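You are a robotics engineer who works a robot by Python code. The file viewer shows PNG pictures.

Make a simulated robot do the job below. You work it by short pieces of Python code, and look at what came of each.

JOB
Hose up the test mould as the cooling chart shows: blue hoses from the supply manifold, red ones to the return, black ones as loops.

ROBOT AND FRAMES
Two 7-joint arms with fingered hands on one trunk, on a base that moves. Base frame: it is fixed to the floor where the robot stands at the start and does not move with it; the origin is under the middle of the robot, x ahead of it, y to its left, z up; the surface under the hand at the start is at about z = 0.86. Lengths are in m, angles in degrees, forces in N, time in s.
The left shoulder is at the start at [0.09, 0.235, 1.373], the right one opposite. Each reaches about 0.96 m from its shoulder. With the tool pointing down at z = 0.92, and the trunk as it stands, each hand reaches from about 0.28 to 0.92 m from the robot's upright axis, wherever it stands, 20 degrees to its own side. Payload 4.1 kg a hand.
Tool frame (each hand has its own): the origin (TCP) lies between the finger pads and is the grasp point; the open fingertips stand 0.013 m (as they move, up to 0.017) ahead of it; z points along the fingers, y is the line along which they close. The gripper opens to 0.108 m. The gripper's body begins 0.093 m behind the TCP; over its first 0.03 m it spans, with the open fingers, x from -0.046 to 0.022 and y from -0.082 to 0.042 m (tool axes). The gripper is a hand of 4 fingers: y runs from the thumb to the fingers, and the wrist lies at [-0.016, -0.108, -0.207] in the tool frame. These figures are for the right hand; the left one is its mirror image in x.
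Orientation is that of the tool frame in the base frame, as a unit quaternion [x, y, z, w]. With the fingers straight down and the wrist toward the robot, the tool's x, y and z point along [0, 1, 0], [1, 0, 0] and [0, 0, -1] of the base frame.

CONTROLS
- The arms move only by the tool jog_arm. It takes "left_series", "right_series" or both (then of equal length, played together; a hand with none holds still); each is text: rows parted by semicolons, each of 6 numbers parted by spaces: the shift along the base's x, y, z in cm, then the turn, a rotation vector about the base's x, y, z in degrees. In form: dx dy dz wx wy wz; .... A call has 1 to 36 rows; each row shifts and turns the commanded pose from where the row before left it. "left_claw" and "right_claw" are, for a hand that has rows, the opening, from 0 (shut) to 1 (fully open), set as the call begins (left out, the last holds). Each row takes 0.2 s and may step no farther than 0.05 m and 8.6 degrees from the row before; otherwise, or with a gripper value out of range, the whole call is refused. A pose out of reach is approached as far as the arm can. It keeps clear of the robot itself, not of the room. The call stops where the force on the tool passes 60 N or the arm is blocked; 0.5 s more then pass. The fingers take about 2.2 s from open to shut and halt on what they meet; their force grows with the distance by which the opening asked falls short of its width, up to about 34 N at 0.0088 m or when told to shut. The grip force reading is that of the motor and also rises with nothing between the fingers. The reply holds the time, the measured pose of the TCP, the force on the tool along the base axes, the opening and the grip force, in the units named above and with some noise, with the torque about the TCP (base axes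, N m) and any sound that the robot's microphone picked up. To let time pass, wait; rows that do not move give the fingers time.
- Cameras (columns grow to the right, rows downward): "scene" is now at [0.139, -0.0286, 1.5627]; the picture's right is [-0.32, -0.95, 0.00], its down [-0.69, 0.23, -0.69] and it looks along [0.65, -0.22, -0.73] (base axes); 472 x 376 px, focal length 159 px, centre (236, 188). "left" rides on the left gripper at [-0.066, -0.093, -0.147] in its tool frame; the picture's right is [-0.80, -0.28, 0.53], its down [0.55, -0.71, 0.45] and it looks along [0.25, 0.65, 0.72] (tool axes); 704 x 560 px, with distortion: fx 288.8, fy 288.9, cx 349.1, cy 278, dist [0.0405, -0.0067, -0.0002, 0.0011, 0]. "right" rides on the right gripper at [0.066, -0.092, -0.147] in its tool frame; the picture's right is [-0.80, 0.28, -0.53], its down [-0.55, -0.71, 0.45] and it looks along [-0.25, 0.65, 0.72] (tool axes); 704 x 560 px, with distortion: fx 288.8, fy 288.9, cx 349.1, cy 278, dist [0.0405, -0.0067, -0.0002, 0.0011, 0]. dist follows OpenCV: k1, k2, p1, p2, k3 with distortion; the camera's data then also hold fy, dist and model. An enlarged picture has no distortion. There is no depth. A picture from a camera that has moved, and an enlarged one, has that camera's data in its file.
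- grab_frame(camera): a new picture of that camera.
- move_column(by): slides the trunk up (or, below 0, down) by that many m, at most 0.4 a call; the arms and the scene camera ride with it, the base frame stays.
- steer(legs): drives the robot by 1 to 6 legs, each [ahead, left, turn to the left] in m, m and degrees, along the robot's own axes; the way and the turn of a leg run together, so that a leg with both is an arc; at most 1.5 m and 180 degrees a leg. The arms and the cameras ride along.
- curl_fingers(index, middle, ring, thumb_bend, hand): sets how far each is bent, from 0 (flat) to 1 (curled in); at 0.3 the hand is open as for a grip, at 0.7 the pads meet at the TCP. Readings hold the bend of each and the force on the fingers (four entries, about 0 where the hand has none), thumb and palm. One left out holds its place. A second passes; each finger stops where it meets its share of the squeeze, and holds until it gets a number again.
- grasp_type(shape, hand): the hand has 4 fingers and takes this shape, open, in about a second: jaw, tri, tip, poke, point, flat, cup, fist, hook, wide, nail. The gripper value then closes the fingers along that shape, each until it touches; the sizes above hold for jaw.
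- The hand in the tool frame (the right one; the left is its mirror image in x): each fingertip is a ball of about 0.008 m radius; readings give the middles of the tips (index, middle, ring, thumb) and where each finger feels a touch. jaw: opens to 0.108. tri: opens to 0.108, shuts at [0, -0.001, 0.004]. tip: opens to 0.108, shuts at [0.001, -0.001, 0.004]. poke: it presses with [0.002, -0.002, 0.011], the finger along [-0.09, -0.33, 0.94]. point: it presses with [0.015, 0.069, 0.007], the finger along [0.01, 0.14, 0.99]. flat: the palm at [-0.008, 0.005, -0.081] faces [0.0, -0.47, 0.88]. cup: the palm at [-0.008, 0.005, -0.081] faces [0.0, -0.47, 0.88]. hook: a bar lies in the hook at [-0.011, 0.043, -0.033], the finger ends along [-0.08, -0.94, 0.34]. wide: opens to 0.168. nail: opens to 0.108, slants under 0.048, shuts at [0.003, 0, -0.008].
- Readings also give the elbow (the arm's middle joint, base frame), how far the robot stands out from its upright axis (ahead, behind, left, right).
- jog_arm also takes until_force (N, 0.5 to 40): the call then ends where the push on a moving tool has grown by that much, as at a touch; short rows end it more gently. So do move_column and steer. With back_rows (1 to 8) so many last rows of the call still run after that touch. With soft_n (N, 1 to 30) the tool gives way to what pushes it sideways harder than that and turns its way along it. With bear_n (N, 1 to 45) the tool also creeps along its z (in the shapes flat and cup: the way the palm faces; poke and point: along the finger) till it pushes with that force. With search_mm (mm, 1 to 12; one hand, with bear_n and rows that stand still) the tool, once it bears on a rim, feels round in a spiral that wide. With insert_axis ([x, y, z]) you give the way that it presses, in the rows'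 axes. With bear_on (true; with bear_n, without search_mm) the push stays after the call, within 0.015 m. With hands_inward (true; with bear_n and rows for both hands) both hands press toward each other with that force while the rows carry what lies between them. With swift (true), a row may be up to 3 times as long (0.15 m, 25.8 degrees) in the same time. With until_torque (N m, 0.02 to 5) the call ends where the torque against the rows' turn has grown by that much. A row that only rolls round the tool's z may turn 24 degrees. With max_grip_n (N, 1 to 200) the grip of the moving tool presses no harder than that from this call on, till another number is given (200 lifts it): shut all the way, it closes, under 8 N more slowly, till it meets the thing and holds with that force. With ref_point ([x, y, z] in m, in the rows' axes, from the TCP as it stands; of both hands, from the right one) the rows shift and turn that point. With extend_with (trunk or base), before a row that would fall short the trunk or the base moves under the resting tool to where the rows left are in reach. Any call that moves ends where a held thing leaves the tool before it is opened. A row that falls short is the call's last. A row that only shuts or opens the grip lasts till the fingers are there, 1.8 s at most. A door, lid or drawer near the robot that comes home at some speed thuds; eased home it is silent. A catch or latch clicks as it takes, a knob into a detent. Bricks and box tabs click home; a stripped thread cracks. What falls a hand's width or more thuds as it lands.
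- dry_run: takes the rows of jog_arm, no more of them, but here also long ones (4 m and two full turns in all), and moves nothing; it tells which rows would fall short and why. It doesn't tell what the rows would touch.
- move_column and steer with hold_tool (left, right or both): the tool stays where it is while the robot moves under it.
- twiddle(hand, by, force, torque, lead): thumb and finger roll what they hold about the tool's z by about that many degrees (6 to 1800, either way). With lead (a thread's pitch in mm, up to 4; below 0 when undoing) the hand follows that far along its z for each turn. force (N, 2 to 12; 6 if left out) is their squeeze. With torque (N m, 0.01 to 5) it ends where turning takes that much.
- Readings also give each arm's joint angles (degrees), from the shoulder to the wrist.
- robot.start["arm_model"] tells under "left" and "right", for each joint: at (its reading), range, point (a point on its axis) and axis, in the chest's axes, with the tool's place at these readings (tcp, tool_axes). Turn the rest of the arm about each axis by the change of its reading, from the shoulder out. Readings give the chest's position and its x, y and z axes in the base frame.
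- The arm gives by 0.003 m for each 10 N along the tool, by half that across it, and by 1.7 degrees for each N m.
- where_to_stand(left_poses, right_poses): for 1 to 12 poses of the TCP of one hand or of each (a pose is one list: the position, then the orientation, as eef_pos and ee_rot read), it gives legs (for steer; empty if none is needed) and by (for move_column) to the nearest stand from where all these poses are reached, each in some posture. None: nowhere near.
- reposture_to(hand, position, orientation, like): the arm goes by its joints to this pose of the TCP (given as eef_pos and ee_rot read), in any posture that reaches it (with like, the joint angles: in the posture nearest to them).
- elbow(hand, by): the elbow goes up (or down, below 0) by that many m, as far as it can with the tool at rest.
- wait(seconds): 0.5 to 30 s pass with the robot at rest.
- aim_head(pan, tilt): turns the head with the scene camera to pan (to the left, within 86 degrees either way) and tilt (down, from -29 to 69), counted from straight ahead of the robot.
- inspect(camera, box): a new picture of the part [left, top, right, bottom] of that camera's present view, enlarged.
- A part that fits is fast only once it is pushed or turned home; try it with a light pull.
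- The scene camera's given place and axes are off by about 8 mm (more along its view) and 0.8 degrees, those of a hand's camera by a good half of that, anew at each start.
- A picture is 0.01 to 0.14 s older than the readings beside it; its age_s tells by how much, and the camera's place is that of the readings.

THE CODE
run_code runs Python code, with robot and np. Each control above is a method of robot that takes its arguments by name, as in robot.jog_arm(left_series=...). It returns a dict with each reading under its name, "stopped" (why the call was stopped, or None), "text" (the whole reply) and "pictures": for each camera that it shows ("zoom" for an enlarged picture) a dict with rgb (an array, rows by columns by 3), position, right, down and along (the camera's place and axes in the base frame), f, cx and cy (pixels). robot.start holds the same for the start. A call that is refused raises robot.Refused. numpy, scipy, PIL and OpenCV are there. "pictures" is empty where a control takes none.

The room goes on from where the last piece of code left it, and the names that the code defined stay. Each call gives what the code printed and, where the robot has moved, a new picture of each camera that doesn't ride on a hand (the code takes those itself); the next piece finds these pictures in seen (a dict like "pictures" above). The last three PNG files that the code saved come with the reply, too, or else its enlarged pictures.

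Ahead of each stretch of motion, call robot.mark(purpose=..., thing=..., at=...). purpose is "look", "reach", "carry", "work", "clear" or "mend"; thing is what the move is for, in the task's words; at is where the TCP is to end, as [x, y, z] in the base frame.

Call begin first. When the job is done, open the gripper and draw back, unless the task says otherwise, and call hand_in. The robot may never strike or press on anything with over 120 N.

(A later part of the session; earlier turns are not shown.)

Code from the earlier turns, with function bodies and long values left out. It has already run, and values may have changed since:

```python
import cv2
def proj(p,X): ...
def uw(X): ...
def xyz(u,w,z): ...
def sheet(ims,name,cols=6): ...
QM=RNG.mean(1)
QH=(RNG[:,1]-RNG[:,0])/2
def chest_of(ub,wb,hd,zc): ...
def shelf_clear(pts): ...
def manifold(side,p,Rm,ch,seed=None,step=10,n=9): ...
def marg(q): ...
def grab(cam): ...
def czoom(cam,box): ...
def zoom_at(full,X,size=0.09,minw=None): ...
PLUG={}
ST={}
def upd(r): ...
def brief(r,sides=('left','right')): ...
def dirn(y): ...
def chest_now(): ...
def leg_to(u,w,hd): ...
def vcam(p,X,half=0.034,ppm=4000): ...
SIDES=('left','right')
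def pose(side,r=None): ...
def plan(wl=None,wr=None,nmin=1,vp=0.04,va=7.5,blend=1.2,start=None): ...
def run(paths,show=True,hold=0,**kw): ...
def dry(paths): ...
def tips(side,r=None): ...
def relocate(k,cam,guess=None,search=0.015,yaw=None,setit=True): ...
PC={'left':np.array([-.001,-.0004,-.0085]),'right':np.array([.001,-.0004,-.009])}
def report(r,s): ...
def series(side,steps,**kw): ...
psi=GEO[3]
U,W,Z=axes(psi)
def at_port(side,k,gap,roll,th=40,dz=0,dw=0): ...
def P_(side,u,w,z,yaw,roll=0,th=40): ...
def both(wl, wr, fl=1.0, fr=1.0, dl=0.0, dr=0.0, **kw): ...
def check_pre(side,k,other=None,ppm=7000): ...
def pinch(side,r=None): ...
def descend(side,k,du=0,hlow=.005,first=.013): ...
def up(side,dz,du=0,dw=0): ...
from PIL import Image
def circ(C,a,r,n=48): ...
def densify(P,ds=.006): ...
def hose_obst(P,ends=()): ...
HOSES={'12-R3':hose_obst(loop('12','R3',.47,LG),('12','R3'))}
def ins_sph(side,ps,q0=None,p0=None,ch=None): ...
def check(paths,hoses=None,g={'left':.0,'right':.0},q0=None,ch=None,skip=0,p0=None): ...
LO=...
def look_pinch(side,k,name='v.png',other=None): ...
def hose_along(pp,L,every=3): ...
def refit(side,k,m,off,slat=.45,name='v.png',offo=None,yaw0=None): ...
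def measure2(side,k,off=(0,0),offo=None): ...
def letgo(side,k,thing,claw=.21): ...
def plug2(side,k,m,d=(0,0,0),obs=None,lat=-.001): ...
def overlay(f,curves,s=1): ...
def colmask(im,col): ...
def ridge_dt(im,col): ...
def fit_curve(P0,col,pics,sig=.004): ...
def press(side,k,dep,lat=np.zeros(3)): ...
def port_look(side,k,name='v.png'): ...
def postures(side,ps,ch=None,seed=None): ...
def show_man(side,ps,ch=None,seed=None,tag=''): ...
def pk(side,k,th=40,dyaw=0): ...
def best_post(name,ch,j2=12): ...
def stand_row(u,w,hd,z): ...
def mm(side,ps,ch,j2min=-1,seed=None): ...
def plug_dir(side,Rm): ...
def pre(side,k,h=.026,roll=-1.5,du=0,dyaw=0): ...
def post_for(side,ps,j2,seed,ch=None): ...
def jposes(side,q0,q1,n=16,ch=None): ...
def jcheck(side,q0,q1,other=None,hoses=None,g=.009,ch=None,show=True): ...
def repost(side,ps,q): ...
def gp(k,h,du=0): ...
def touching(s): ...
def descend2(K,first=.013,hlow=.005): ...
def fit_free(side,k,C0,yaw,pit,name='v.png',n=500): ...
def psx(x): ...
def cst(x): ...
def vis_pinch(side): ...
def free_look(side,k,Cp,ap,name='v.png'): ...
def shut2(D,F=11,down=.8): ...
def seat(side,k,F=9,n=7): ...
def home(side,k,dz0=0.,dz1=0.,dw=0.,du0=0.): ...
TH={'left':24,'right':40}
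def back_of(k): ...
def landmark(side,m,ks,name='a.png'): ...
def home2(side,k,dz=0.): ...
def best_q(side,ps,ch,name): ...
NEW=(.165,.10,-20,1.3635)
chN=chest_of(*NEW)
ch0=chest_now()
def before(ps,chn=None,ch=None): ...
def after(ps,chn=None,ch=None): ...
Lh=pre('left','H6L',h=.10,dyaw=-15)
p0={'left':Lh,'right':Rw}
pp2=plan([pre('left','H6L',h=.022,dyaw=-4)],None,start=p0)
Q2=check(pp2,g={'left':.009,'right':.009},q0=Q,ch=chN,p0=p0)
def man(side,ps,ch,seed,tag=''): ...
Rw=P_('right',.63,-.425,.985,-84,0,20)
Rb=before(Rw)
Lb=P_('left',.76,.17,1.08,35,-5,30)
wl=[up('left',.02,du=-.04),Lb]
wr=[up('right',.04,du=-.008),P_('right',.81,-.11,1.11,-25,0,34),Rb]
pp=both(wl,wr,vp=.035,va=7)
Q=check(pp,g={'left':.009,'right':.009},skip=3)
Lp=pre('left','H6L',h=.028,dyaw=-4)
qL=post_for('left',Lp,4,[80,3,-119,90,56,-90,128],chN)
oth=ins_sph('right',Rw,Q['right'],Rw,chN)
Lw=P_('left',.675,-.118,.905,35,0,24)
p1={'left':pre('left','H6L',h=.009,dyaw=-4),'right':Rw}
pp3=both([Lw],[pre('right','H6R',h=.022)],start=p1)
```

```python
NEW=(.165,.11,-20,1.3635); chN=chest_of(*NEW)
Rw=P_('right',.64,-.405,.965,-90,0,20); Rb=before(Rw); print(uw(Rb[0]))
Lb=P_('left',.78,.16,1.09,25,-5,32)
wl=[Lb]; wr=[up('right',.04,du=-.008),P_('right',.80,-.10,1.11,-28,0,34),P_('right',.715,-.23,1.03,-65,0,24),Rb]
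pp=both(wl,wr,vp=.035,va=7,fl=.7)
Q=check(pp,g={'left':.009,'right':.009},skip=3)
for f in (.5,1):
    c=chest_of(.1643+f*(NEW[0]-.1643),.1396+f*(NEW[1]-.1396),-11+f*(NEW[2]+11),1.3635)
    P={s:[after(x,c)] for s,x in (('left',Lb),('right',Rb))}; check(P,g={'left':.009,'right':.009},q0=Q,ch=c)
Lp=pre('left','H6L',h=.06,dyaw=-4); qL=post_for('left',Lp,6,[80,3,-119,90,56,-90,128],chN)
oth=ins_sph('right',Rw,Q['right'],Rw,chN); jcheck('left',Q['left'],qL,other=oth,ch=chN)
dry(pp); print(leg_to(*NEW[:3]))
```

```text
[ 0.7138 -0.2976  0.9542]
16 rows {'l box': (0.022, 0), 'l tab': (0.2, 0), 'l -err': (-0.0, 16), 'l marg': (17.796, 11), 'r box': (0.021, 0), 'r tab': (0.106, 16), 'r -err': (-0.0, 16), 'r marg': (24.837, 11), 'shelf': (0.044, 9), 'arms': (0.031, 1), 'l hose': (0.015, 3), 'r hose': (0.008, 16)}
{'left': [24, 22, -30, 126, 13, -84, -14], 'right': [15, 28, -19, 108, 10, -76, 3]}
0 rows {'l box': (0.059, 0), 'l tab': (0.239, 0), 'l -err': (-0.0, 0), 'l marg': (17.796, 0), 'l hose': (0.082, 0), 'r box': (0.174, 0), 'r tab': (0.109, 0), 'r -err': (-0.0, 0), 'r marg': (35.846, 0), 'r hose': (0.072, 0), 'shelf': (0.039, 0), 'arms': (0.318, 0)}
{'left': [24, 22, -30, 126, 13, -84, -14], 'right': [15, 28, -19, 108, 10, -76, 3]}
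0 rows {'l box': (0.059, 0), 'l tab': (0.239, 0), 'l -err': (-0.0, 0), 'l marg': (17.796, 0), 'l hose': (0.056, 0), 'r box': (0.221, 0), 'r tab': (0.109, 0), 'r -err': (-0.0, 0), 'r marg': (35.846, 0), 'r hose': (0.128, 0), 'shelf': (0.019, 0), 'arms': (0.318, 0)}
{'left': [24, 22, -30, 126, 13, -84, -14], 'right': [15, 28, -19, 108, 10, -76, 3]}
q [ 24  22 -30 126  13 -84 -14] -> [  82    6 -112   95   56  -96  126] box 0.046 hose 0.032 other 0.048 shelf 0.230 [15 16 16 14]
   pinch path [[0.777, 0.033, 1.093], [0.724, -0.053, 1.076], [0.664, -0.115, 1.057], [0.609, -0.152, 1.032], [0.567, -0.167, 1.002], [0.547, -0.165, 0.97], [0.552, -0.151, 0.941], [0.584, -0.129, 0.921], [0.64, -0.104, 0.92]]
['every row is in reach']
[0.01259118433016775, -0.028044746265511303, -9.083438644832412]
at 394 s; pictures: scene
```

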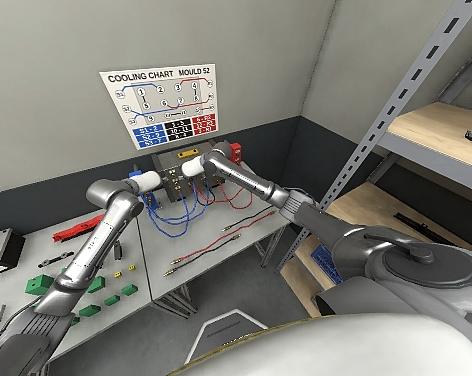

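```python
Rw=P_('right',.625,-.405,.975,-90,0,20); Rb=before(Rw)
Lb=P_('left',.78,.16,1.10,25,-5,32)
wl=[Lb]; wr=[up('right',.04,du=-.008),P_('right',.80,-.10,1.11,-28,0,34),P_('right',.71,-.23,1.035,-65,0,24),Rb]
pp=both(wl,wr,vp=.035,va=7,fl=.7); Q=check(pp,g={'left':.009,'right':.009},skip=3)
robot.mark(purpose='reach',thing='black hose (for 8-4), right plug',at=[float(x) for x in Rw[0]])
r=run(pp,left_claw=.2,right_claw=.2,max_grip_n=11)
if not r['stopped']:
    r=upd(robot.steer(legs=[leg_to(*NEW[:3])])); brief(r); print(uw(chest_now()[0]),np.degrees(np.arctan2(chest_now()[1][1,0],chest_now()[1][0,0])-psi))
for k in ('H6L','H6R','H7R','H8R'): relocate(k,'scene',setit=False)
z=czoom('scene',[110,130,270,257]); Image.fromarray(z['rgb']).save('v.png')
```

```text
16 rows {'l box': (0.022, 0), 'l tab': (0.2, 0), 'l -err': (-0.0, 16), 'l marg': (17.071, 16), 'r box': (0.021, 0), 'r tab': (0.116, 16), 'r -err': (-0.0, 16), 'r marg': (23.762, 11), 'shelf': (0.043, 10), 'arms': (0.031, 1), 'l hose': (0.017, 3), 'r hose': (0.025, 16)}
{'left': [25, 23, -30, 127, 14, -85, -14], 'right': [14, 29, -18, 112, 11, -78, 3]}
t 398.2 stopped None ["left joints allow a turn about the tool's z of: [260.0, -70.0]", "right joints allow a turn about the tool's z of: [210.0, -230.0]"]
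  left uwz [0.784  0.1632 1.0932] F [ 0.1 -0.5  0.5] gap 0.0222 grip 0.0 q [ 25  24 -30 128  14 -86 -13] elb [0.489 0.448 1.052]
  right uwz [ 0.7008 -0.2999  0.9641] F [-0.4  0.  -0.4] gap 0.021 grip 0.0 q [ 14  28 -18 112  10 -78   3] elb [ 0.267 -0.297  1.041]
t 399.9 stopped None []
  left uwz [0.7873 0.0337 1.093 ] F [ 0.1  0.6 -0.4] gap 0.0221 grip 0.0 q [ 25  24 -30 128  14 -85 -13] elb [0.538 0.361 1.053]
  right uwz [ 0.6287 -0.4105  0.9643] F [0.1 0.1 0. ] gap 0.021 grip 0.0 q [ 14  28 -18 112  10 -78   3] elb [ 0.203 -0.339  1.04 ]
[0.1672 0.1097 1.3629] -20.17216800408292
H6L scene [ 0.6404 -0.084   0.8674] 90.01744552775386 0.988
H6R scene [ 0.6405 -0.3889  0.8674] -90.03933837823786 0.983
H7R scene [ 0.6041 -0.3342  0.8674] -90.77249301539547 0.992
H8R scene [ 0.5796 -0.0987  0.8674] -90.03770422235888 0.987
at 400 s; pictures: scene, v.png
```

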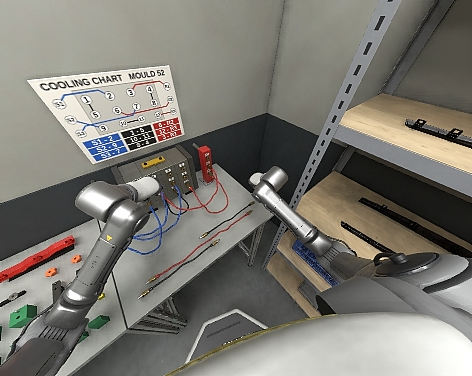

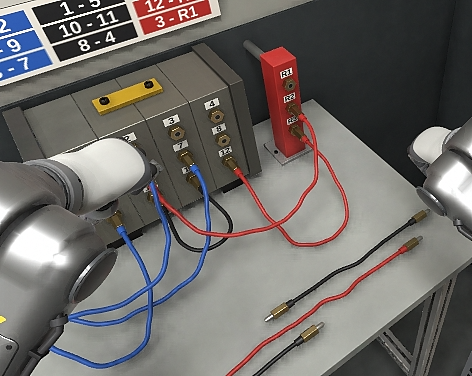

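```python
for k in ('H6L','H6R','H7R','H8R'): relocate(k,'scene')
fsc=grab('scene'); zsc=czoom('scene',[140,140,250,228]); 
Lp=pre('left','H6L',h=.055,dyaw=-4); qL=post_for('left',Lp,6,[80,3,-119,90,56,-90,128])
jcheck('left',np.array(ST['left_joint angles']),qL,show=False)
robot.mark(purpose='reach',thing='black hose (for 8-4), left plug',at=[float(x) for x in pre('left','H6L',h=.009,dyaw=-4)[0]])
repost('left',Lp,qL)
ims=check_pre('left','H6L'); sheet(ims,'v.png',2)
```

```text
H6L scene [ 0.6404 -0.0841  0.8674] 89.97227407120701 0.987
H6R scene [ 0.6405 -0.3889  0.8674] -90.37870295197173 0.985
H7R scene [ 0.6041 -0.3341  0.8674] -90.82916870313504 0.993
H8R scene [ 0.5796 -0.0987  0.8674] -90.19956622726626 0.987
q [ 25  24 -30 128  14 -85 -13] -> [  81    6 -112   95   56  -96  126] box 0.041 hose 0.032 other 0.049 shelf 0.230 [15 16 16 15]
t 402.8 stopped None []
  left uwz [ 0.6414 -0.1004  0.9079] F [-0.   0.2 -0.5] gap 0.0221 grip 0.1 q [  79    7 -110   96   54  -99  125] elb [0.648 0.11  1.276]
H6L left [ 0.6403 -0.0839  0.8674] 90.56658349741909 0.993
[ 0.9474  0.1497 54.6857]
at 403 s; pictures: scene, v.png
```

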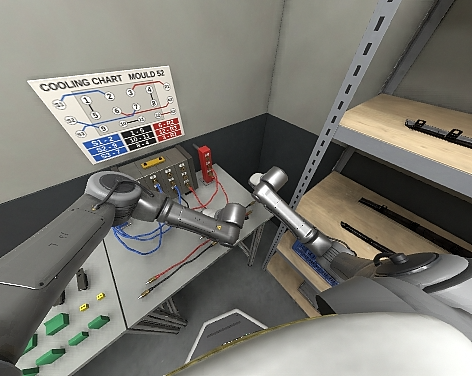

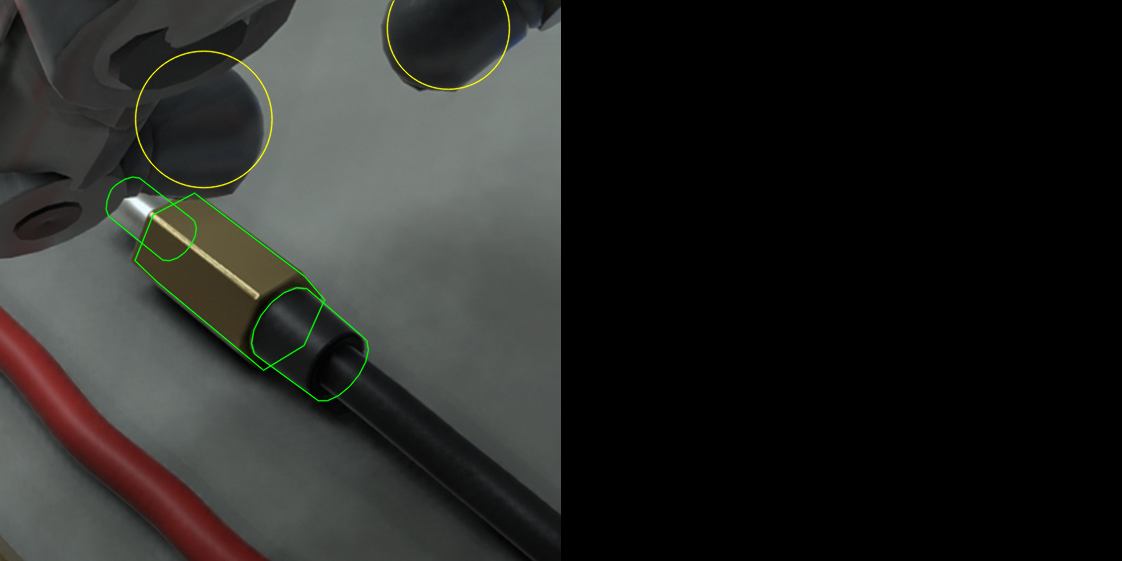

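```python
f=grab('left'); im=f['rgb'].astype(float); m_=(im[...,0]>1.8*im[...,1])&(im[...,0]>70)
ys,xs=np.nonzero(m_); 
def und(f,xs,ys):
    K=np.array([[f['f'],0,f['cx']],[0,f.get('fy',f['f']),f['cy']],[0,0,1]]); p=cv2.undistortPoints(np.stack([xs,ys],1).astype(np.float32)[:,None],K,np.array(f.get('dist',np.zeros(5))))[:,0]
    return p[:,:1]*f['right']+p[:,1:]*f['down']+f['along']
d=und(f,xs,ys); X=f['position']+d*((.8635-f['position'][2])/d[:,2])[:,None]; X=uw(X); s=(abs(X[:,1]+.105)<.012)&(X[:,0]<.66)&(X[:,0]>.58); print('red hose u',np.percentile(X[s,0],[2,50,98]))
pp=plan([pre('left','H6L',h=.02,dyaw=-2)],None,vp=.015); Q=check(pp,g={'left':.009,'right':.009})
r=run(pp,left_claw=.175,show=False); report(r,'left')
descend('left','H6L'); VS=look_pinch('left','H6L')
```

```text
red hose u [0.6063 0.6091 0.612 ]
5 rows {'l box': (0.211, 3), 'l tab': (0.025, 5), 'l -err': (-0.0, 5), 'l marg': (16.488, 0), 'l hose': (0.032, 0), 'arms': (0.046, 3)}
{'left': [76, 4, -112, 89, 52, -97, 125]}
t 404.3 F [0.4 0.3 0.1] gap 0.0184 grip 0.0 ff 0.1 0.0 tipz [18.9 20.6] sep 35.1 touch(u,w,z) [None, None] 
t 405.8 F [0.1 0.3 1. ] gap 0.0196 grip 0.1 ff 0.0 0.0 tipz [ 9.6 11.6] sep 36.5 touch(u,w,z) [None, None] stopped in row 5 (left hand): the force on the tool changed by as much as was asked; the commanded pose now lies on the row's line, as far along as the tool got
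tips mid vs aim: along -0.9 left 0.2 up 10.4
at 406 s; pictures: scene, v.png
```

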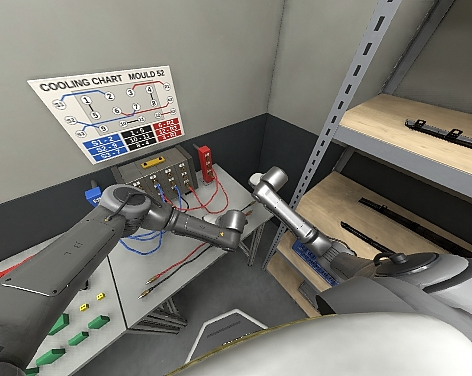

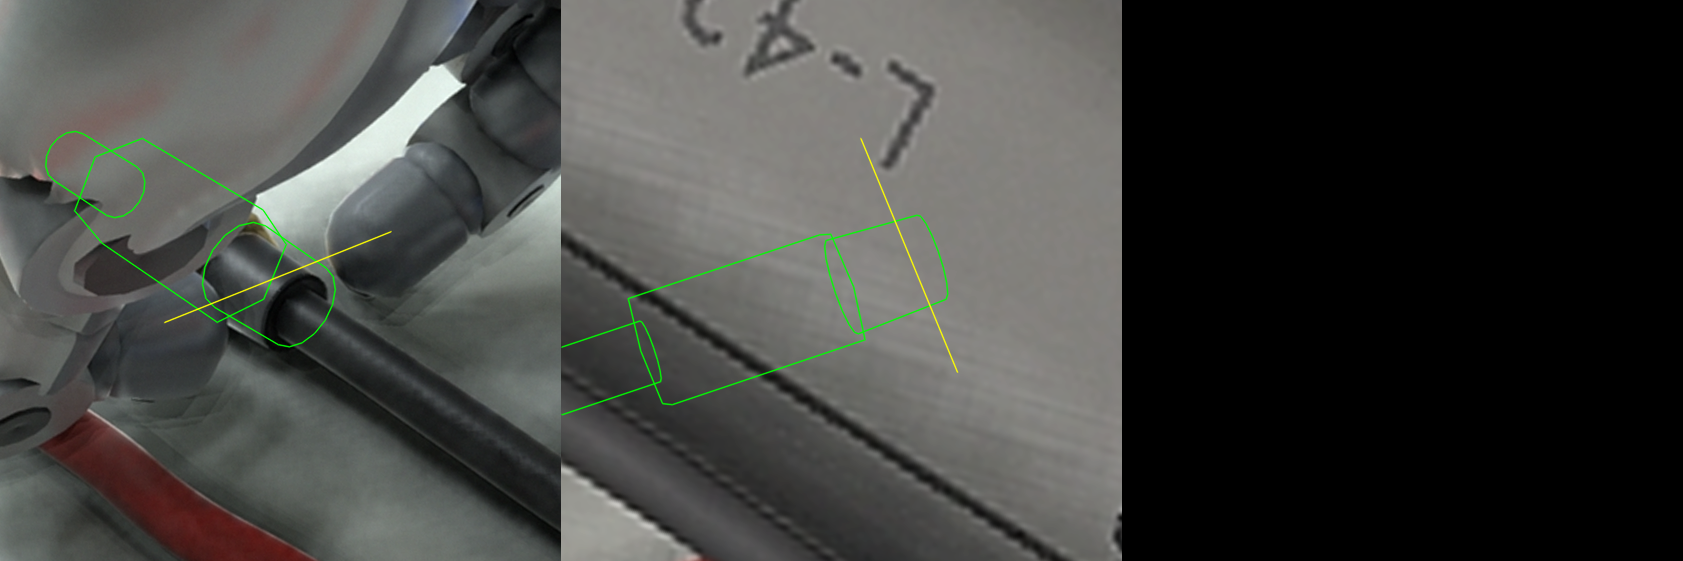

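```python
shut2({'left':('H6L',.6,0)},down=.6); VS=look_pinch('left','H6L')
```

```text
t 407.8 F [-0.9  0.4  2.8] gap 0.0057 grip 10.8 ff 8.6 8.9 tipz [ 9.6 11.3] sep 22.0 touch(u,w,z) [[-5.0, 0.0, -2.2], [5.4, 2.9, -3.3]] 
holding True
tips mid vs aim: along -0.4 left 2.3 up 10.2
at 408 s; pictures: scene, v.png
```

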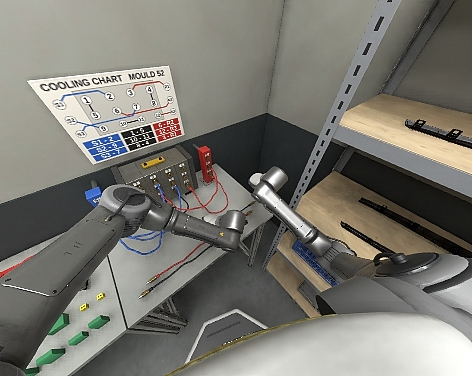

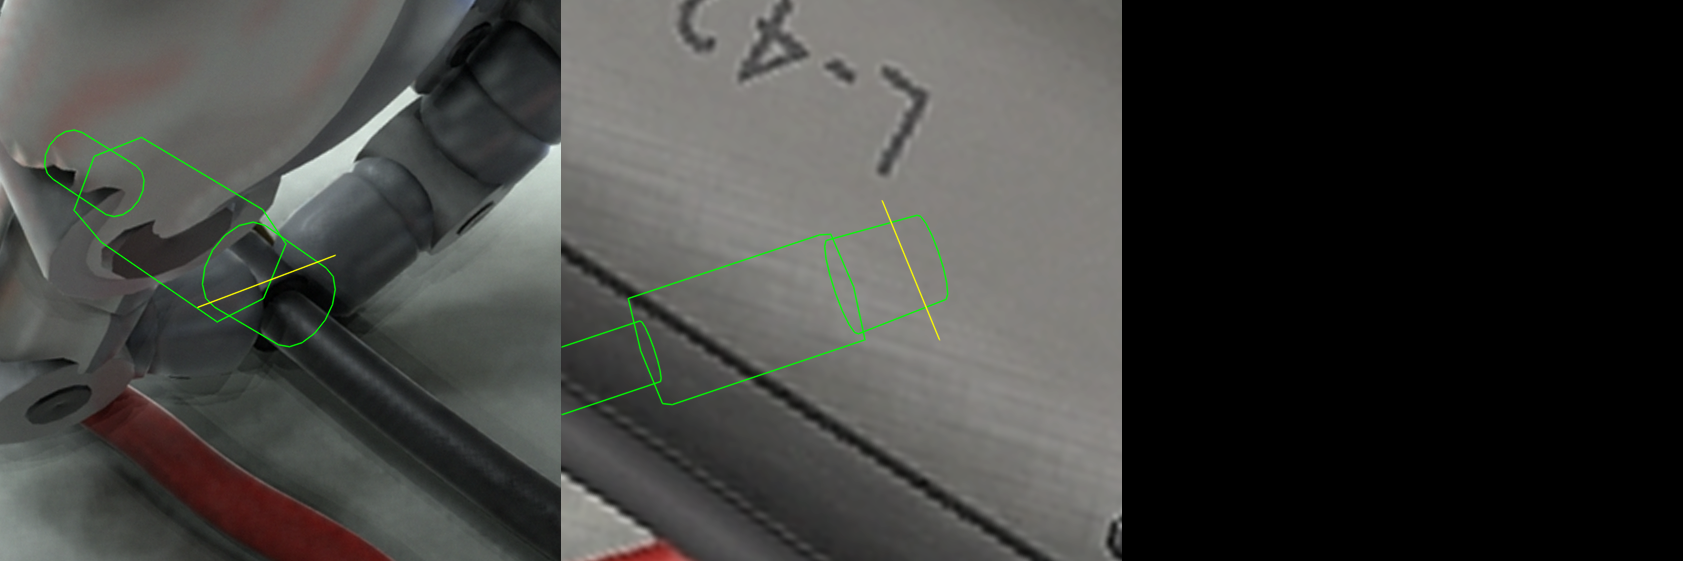

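```python
cur={n:HOSES[n][0][:-14] for n in HOSES}
ims=[overlay(zsc,[c[::3] for c in cur.values()],2)]; fr=grab('right'); ims.append(overlay(fr,[c[::3] for c in cur.values()],1))
o=np.zeros((752,944+704,3),np.uint8); o[:,:944]=ims[0]; o[:560,944:]=ims[1]; Image.fromarray(o).save('v.png')
print(np.round(cur['6-R2'][::8],3)); print(np.round(cur['12-R3'][::8],3))
Lw=P_('left',.68,-.125,.90,38,0,24)
pp=both([up('left',.015),Lw],[P_('right',.635,-.385,.93,-90,0,26),pre('right','H6R',h=.022)],vp=.02,va=6,dr=.3,fr=.7); Q=check(pp,g={'left':.0,'right':.009})
```

```text
[[ 0.875 -0.016  0.995]
 [ 0.829 -0.022  0.987]
 [ 0.789 -0.042  0.971]
 [ 0.758 -0.073  0.953]
 [ 0.738 -0.114  0.94 ]
 [ 0.732 -0.161  0.936]
 [ 0.74  -0.207  0.942]
 [ 0.761 -0.247  0.956]
 [ 0.793 -0.277  0.973]
 [ 0.834 -0.295  0.989]]
[[ 0.875 -0.155  0.94 ]
 [ 0.829 -0.153  0.929]
 [ 0.788 -0.156  0.905]
 [ 0.744 -0.164  0.888]
 [ 0.705 -0.187  0.88 ]
 [ 0.698 -0.232  0.873]
 [ 0.716 -0.276  0.875]
 [ 0.752 -0.294  0.898]
 [ 0.795 -0.302  0.917]
 [ 0.84  -0.303  0.934]]
12 rows {'l box': (0.192, 12), 'l tab': (0.015, 0), 'l -err': (-0.0, 12), 'l marg': (18.161, 1), 'l hose': (0.012, 12), 'r box': (0.212, 12), 'r tab': (0.025, 12), 'r -err': (-0.0, 12), 'r marg': (33.076, 4), 'r hose': (0.063, 12), 'shelf': (0.017, 4), 'arms': (0.048, 1)}
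{'left': [84, 15, -125, 100, 24, -67, 102], 'right': [10, 21, -27, 98, -12, -64, 8]}
at 408 s; pictures: v.png
```

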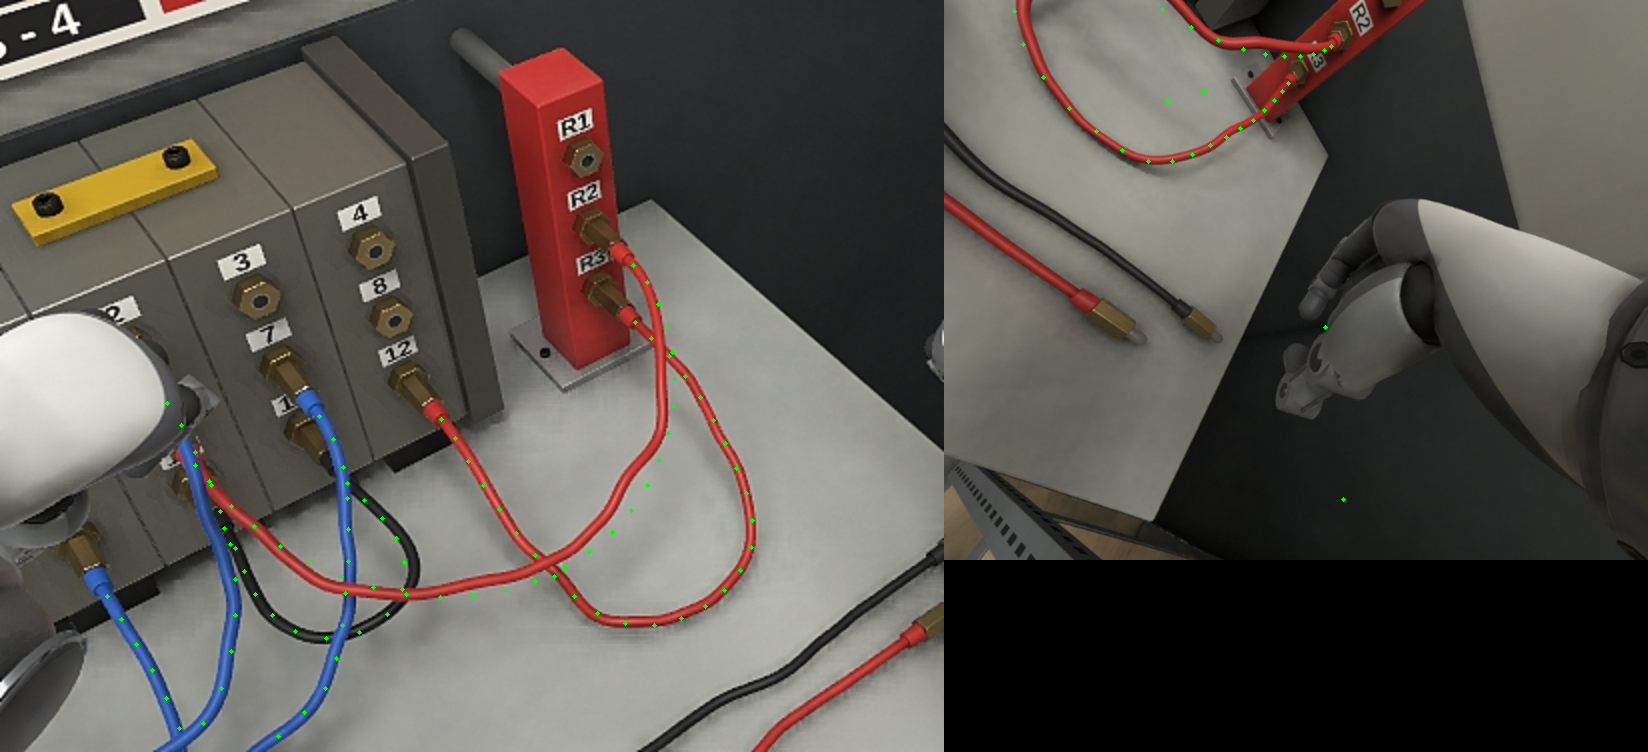

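```python
P=fit_curve(LO['6-R2'],'r',[zsc,fr]) if False else None
```

```text
at 408 s; pictures: none, as the robot has not moved
```

```python
P=fit_curve(cur['6-R2'][::4] if (len(cur['6-R2'])-1)%4==0 else np.vstack([cur['6-R2'][::4],cur['6-R2'][-1]]),'red',[zsc,fr]); print(np.round(P[::2],3))
o=np.zeros((752,944+704,3),np.uint8); o[:,:944]=overlay(zsc,[densify(P)[::3]],2); o[:560,944:]=overlay(fr,[densify(P)[::3]],1); Image.fromarray(o).resize((1236,564)).save('v.png')
HOSES['6-R2']=hose_obst(P,('6','R2'))
for n in ('S3-7','S2-9','S1-2'): print(n,np.round(cur[n][cur[n][:,0].argmin()],3),np.round(cur[n][::10],3).tolist())
Lw=P_('left',.66,-.035,.905,40,0,24)
old=list(PLUG['H6R']); PLUG['H6R']=[old[0]+W*.088,old[1]]
pp=both([P_('left',.641,-.085,.885,86,-1,24),Lw],[P_('right',.635,-.33,.95,-90,0,26),pre('right','H6R',h=.045)],vp=.02,va=6,dr=.3,fr=.7); Q=check(pp,g={'left':.0,'right':.009})
check({'right':[pre('right','H6R',h=.009)],'left':[Lw]},g={'left':0,'right':.008},q0=Q)
PLUG['H6R']=old
```

```text
[[ 0.875 -0.016  0.995]
 [ 0.824 -0.022  0.987]
 [ 0.79  -0.037  0.966]
 [ 0.766 -0.067  0.95 ]
 [ 0.734 -0.115  0.955]
 [ 0.728 -0.159  0.955]
 [ 0.749 -0.201  0.946]
 [ 0.769 -0.245  0.954]
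 [ 0.798 -0.272  0.975]
 [ 0.837 -0.29   0.99 ]
 [ 0.875 -0.3    0.995]]
S3-7 [0.75  0.069 0.901] [[0.875, 0.199, 0.94], [0.818, 0.187, 0.931], [0.776, 0.152, 0.912], [0.756, 0.104, 0.902], [0.75, 0.045, 0.903], [0.753, -0.011, 0.918], [0.783, -0.048, 0.949], [0.827, -0.077, 0.976]]
S2-9 [0.703 0.144 0.89 ] [[0.875, 0.199, 0.995], [0.817, 0.204, 0.983], [0.765, 0.207, 0.956], [0.722, 0.189, 0.92], [0.703, 0.144, 0.89], [0.724, 0.09, 0.886], [0.769, 0.06, 0.905], [0.823, 0.053, 0.929]]
S1-2 [0.714 0.089 0.976] [[0.875, 0.199, 1.05], [0.817, 0.196, 1.037], [0.766, 0.181, 1.011], [0.728, 0.144, 0.986], [0.714, 0.089, 0.976], [0.731, 0.034, 0.989], [0.771, -0.0, 1.014], [0.823, -0.014, 1.039]]
11 rows {'l box': (0.213, 11), 'l tab': (0.015, 0), 'l -err': (-0.0, 11), 'l marg': (16.196, 11), 'l hose': (0.044, 2), 'r box': (0.211, 11), 'r tab': (0.048, 11), 'r -err': (-0.0, 11), 'r marg': (32.515, 4), 'r hose': (0.036, 11), 'shelf': (0.017, 1), 'arms': (0.049, 0)}
{'left': [84, 23, -131, 114, 16, -74, 109], 'right': [10, 16, -35, 104, -19, -74, 13]}
0 rows {'l box': (0.213, 0), 'l tab': (0.048, 0), 'l -err': (-0.0, 0), 'l marg': (16.196, 0), 'l hose': (0.051, 0), 'r box': (0.211, 0), 'r tab': (0.012, 0), 'r -err': (-0.0, 0), 'r marg': (38.577, 0), 'r hose': (0.006, 0), 'shelf': (0.109, 0), 'arms': (0.078, 0)}
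{'right': [9, 16, -36, 99, -21, -68, 15], 'left': [84, 23, -131, 114, 16, -74, 109]}
at 408 s; pictures: v.png
```

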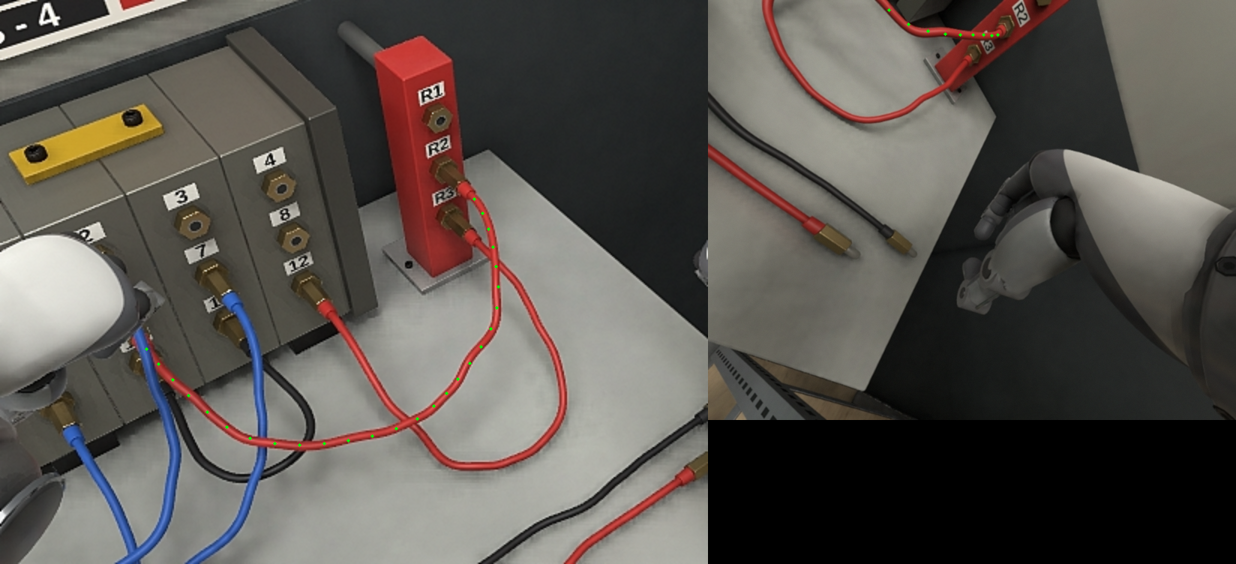

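```python
Lw=P_('left',.682,-.028,.90,42,0,24)
old=list(PLUG['H6R']); PLUG['H6R']=[old[0]+W*.092,old[1]]
pp=both([P_('left',.641,-.08,.88,88,-1,24),P_('left',.642,-.012,.882,86,-1,24),Lw],[P_('right',.635,-.33,.95,-90,0,26),pre('right','H6R',h=.04)],vp=.02,va=6,dr=.4,fr=.6); Q=check(pp,g={'left':.0,'right':.009})
print([np.round(uw(p+R_@PC['left']),3).tolist() for p,R_ in pp['left'][::2]])
robot.mark(purpose='carry',thing='black hose (8-4), left plug lifted; right hand to the other plug',at=[float(x) for x in Lw[0]])
r=run(pp,hold=1,right_claw=.175); report(r,'left')
for cam in ('scene','right'): relocate('H6R',cam,search=.025,setit=False)
z=czoom('scene',[150,170,270,266]); fr=grab('right'); o=np.zeros((560,472+704,3),np.uint8); o[:376,:472]=z['rgb']; o[:,472:]=fr['rgb']; Image.fromarray(o).save('v.png')
```

```text
15 rows {'l box': (0.191, 15), 'l tab': (0.015, 0), 'l -err': (-0.0, 15), 'l marg': (16.009, 15), 'l hose': (0.03, 15), 'r box': (0.211, 15), 'r tab': (0.043, 15), 'r -err': (-0.0, 15), 'r marg': (32.522, 8), 'r hose': (0.031, 15), 'shelf': (0.017, 5), 'arms': (0.049, 0)}
{'left': [83, 24, -131, 112, 16, -72, 109], 'right': [10, 16, -35, 103, -20, -73, 13]}
[[0.64, -0.104, 0.87], [0.641, -0.079, 0.879], [0.642, -0.044, 0.881], [0.644, -0.016, 0.883], [0.652, -0.016, 0.887], [0.662, -0.02, 0.891], [0.672, -0.024, 0.896], [0.68, -0.027, 0.899]]
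t 411.2 stopped None ["left joints allow a turn about the tool's z of: [70.0, -40.0]", "right joints allow a turn about the tool's z of: [70.0, -210.0]"]
  left uwz [ 0.6871 -0.0245  0.8947] F [-0.5 -0.1 -0.2] gap 0.0056 grip 4.7 q [  82   26 -128  113   16  -73  107] elb [0.702 0.219 1.32 ]
  right uwz [ 0.641  -0.281   0.8938] F [ 0.3  0.2 -0.5] gap 0.0184 grip 0.0 q [  9  16 -35 105 -20 -74  13] elb [ 0.204 -0.244  0.999]
t 411.2 F [-0.5 -0.1 -0.2] gap 0.0056 grip 4.7 ff 4.4 4.5 tipz [39.  43.4] sep 22.2 touch(u,w,z) [[-2.9, 3.7, 0.2], [6.7, -2.4, -3.3]] 
H6R scene None None 0
H6R right [ 0.6336 -0.292   0.8674] -87.02814215498711 0.856
at 411 s; pictures: scene, v.png
```

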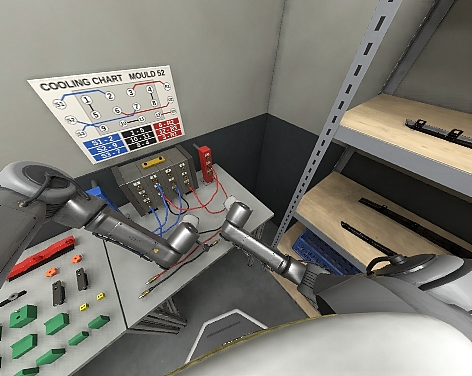

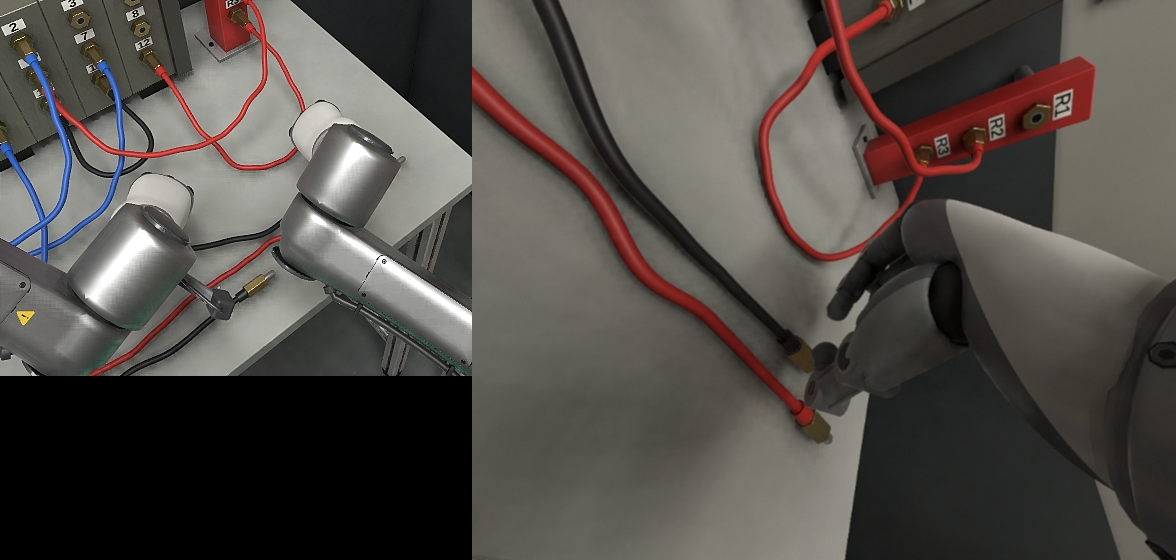

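```python
PLUG['H6R']=[xyz(.6336,-.292,.8674),-87.]
def ground(f,col,z=.8635):
    ys,xs=np.nonzero(colmask(f['rgb'],col)); d=und(f,xs,ys); X=f['position']+d*((z-f['position'][2])/d[:,2])[:,None]; return uw(X[d[:,2]<0])
X=ground(fr,'red')
for w in (-.25,-.26,-.27,-.28): s=(abs(X[:,1]-w)<.004)&(X[:,0]<.65)&(X[:,0]>.58); print(w,'red hose u',np.round(np.percentile(X[s,0],[2,50,98]),4))
ims=check_pre('right','H6R','left'); sheet(ims,'v.png',2)
```

```text
-0.25 red hose u [0.6035 0.6069 0.6107]
-0.26 red hose u [0.603  0.6065 0.6101]
-0.27 red hose u [0.6026 0.6062 0.6099]
-0.28 red hose u [0.6023 0.6056 0.6093]
H6R right [ 0.6335 -0.2918  0.8674] -87.29590651142789 0.855
[ 7.2596 -4.6688 39.8739]
at 411 s; pictures: v.png
```

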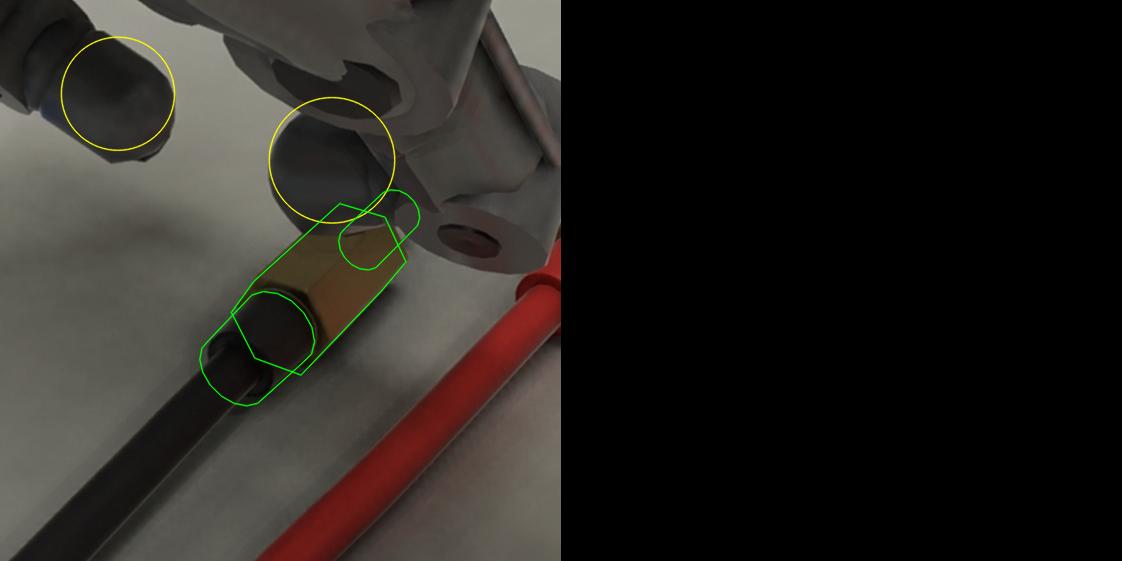

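```python
robot.mark(purpose='reach',thing='black hose (8-4), right plug',at=[float(x) for x in pre('right','H6R',h=.009)[0]])
pp=plan(None,[pre('right','H6R',h=.02,du=.001)],vp=.012); Q=check(pp,g={'left':.0,'right':.007})
r=run(pp,right_claw=.135,show=False); report(r,'right')
descend('right','H6R',du=.001); VS=look_pinch('right','H6R')
```

```text
2 rows {'r box': (0.212, 0), 'r tab': (0.023, 2), 'r -err': (-0.0, 2), 'r marg': (38.47, 0), 'r hose': (0.017, 2), 'shelf': (0.104, 2), 'arms': (0.063, 0)}
{'right': [8, 17, -36, 103, -19, -69, 12]}
t 412.1 F [ 0.1 -0.2 -0.1] gap 0.0145 grip 0.0 ff 0.1 0.1 tipz [19.  19.3] sep 27.4 touch(u,w,z) [None, None] 
t 413.6 F [ 0.1 -1.1  0.8] gap 0.0171 grip 0.0 ff 0.0 0.0 tipz [10.  10.2] sep 31.0 touch(u,w,z) [None, None] stopped in row 5 (right hand): the force on the tool changed by as much as was asked; the commanded pose now lies on the row's line, as far along as the tool got
tips mid vs aim: along -0.5 left 0.9 up 9.9
at 414 s; pictures: scene, v.png
```

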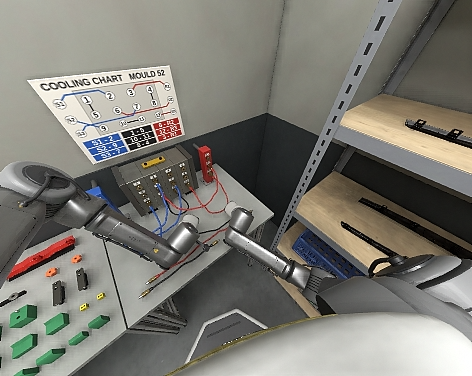

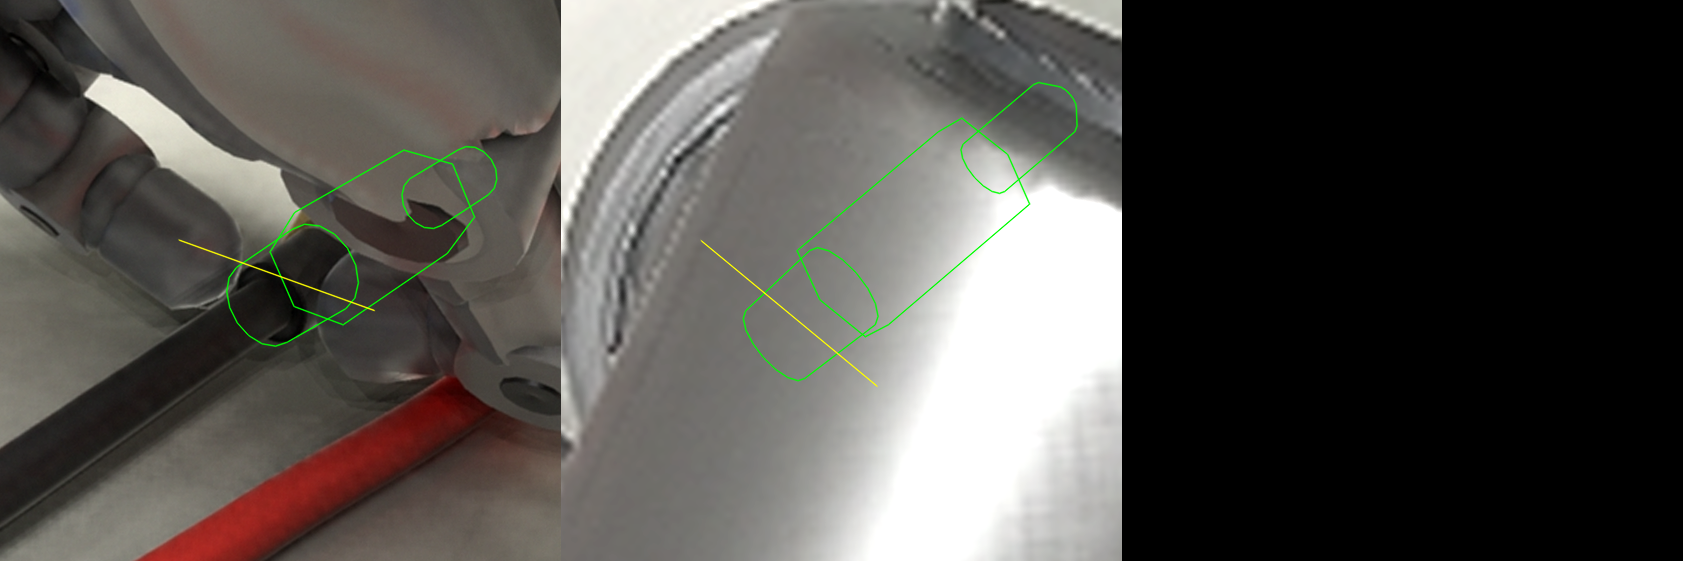

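```python
shut2({'right':('H6R',.4,0)},down=.6); VS=look_pinch('right','H6R'); report(ST,'left')
```

```text
t 415.6 F [-1.4  0.   3.4] gap 0.0033 grip 10.8 ff 9.1 9.5 tipz [ 8.2 10.4] sep 20.4 touch(u,w,z) [[-4.1, -3.1, -0.9], [5.4, -4.0, -2.7]] 
holding True
tips mid vs aim: along -1.1 left -0.3 up 9.1
t 415.6 F [-0.1 -0.2 -0.3] gap 0.0056 grip 4.8 ff 4.5 4.5 tipz [39.  43.4] sep 22.2 touch(u,w,z) [[-3.7, 4.2, 0.3], [6.3, -3.2, -4.5]]
at 416 s; pictures: scene, v.png
```

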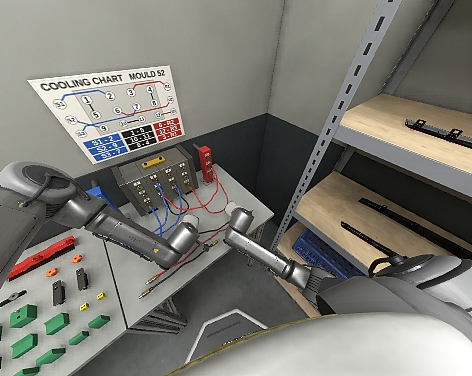

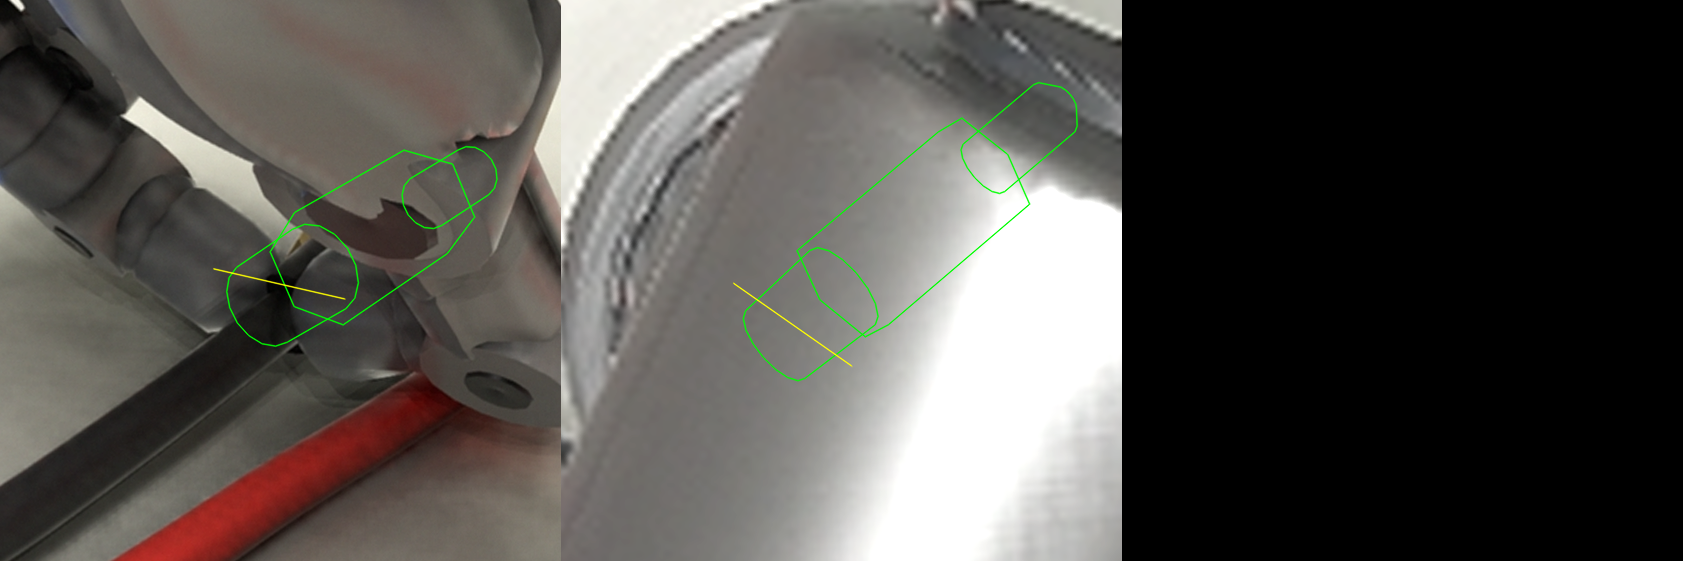

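```python
ims=[]
for s in SIDES:
    X=pinch(s); v=vcam(zoom_at(grab(s),X,size=.06),X,.02,14000); vis=np.clip(v['rgb']*2.4,0,255).astype(np.uint8)
    cv2.line(vis,*[tuple(int(x*16) for x in proj(v,p)) for p in tips(s)[[0,3]]],(255,255,0),1,cv2.LINE_AA,4)
    a=plug_dir(s,pose(s)[1]); mid=tips(s)[[0,3]].mean(0)
    for d,c in ((.002,(0,255,0)),(.005,(0,255,255))):
        for p_ in proj(v,circ(mid-a*d-Z*.0015,a,.0055,24)): cv2.circle(vis,(int(p_[0]*16),int(p_[1]*16)),20,c,-1,cv2.LINE_AA,4)
    ims.append(vis)
sheet(ims,'v.png',2)
```

```text
at 416 s; pictures: v.png
```

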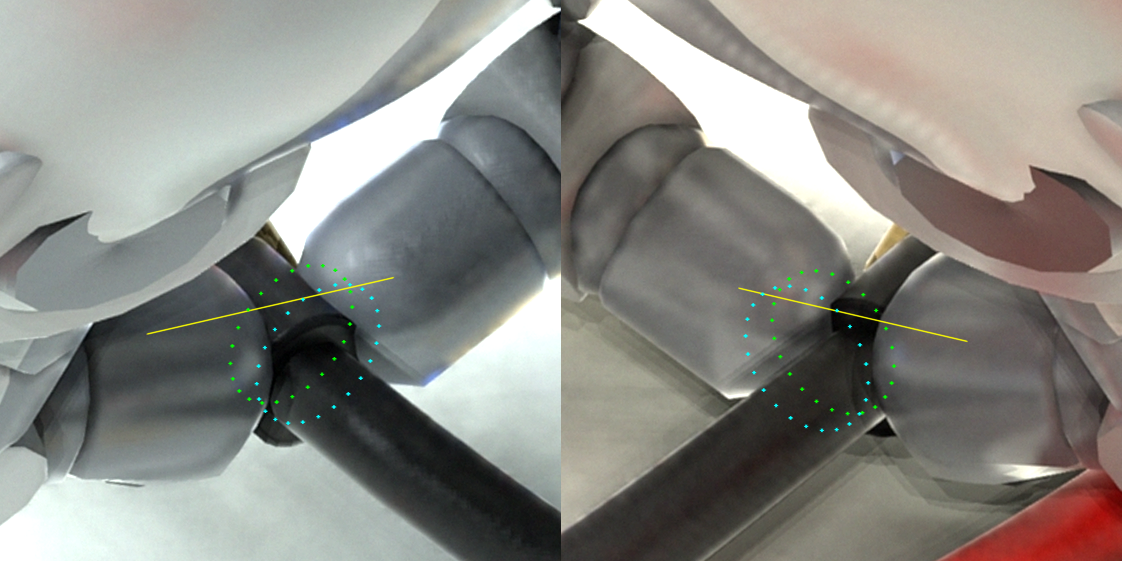

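```python
robot.mark(purpose='mend',thing='black hose (8-4), right plug: pinch further on the ferrule',at=[float(x) for x in pose('right')[0]-W*.002])
a=dirn(PLUG['H6R'][1]); r=series('right',[Z*.0005,a*.002],right_claw=.11); report(r,'right')
r=upd(robot.jog_arm(right_series='0 0 -0.04 0 0 0;0 0 0 0 0 0;0 0 0 0 0 0;0 0 0 0 0 0',left_series='0 0 0 0 0 0;0 0 0 0 0 0;0 0 0 0 0 0;0 0 0 0 0 0',right_claw=0,left_claw=0,max_grip_n=11)); report(r,'right'); report(r,'left')
def pinch_view(sides=SIDES,name='v.png'):
    ims=[]
    for s in sides:
        X=pinch(s); v=vcam(zoom_at(grab(s),X,size=.06),X,.02,14000); vis=np.clip(v['rgb']*2.2,0,255).astype(np.uint8)
        cv2.line(vis,*[tuple(int(x*16) for x in proj(v,p)) for p in tips(s)[[0,3]]],(255,255,0),1,cv2.LINE_AA,4); ims.append(vis)
    sheet(ims,name,2)
pinch_view()
```

```text
t 416.8 F [-0.7  0.5  1.7] gap 0.0131 grip 0.0 ff 0.0 0.0 tipz [10.9 12.9] sep 28.7 touch(u,w,z) [None, None] 
t 418.8 F [-0.7 -0.   3.5] gap 0.0042 grip 10.8 ff 9.9 10.3 tipz [11.8 12.8] sep 20.4 touch(u,w,z) [[-3.7, -3.1, -4.0], [6.5, -5.6, -4.0]] 
t 418.8 F [-0.1 -0.1 -0.4] gap 0.0056 grip 5.5 ff 4.5 4.5 tipz [39.  43.4] sep 22.2 touch(u,w,z) [[-2.4, 4.7, 0.4], [7.6, -2.7, -3.3]]
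at 419 s; pictures: scene, v.png
```

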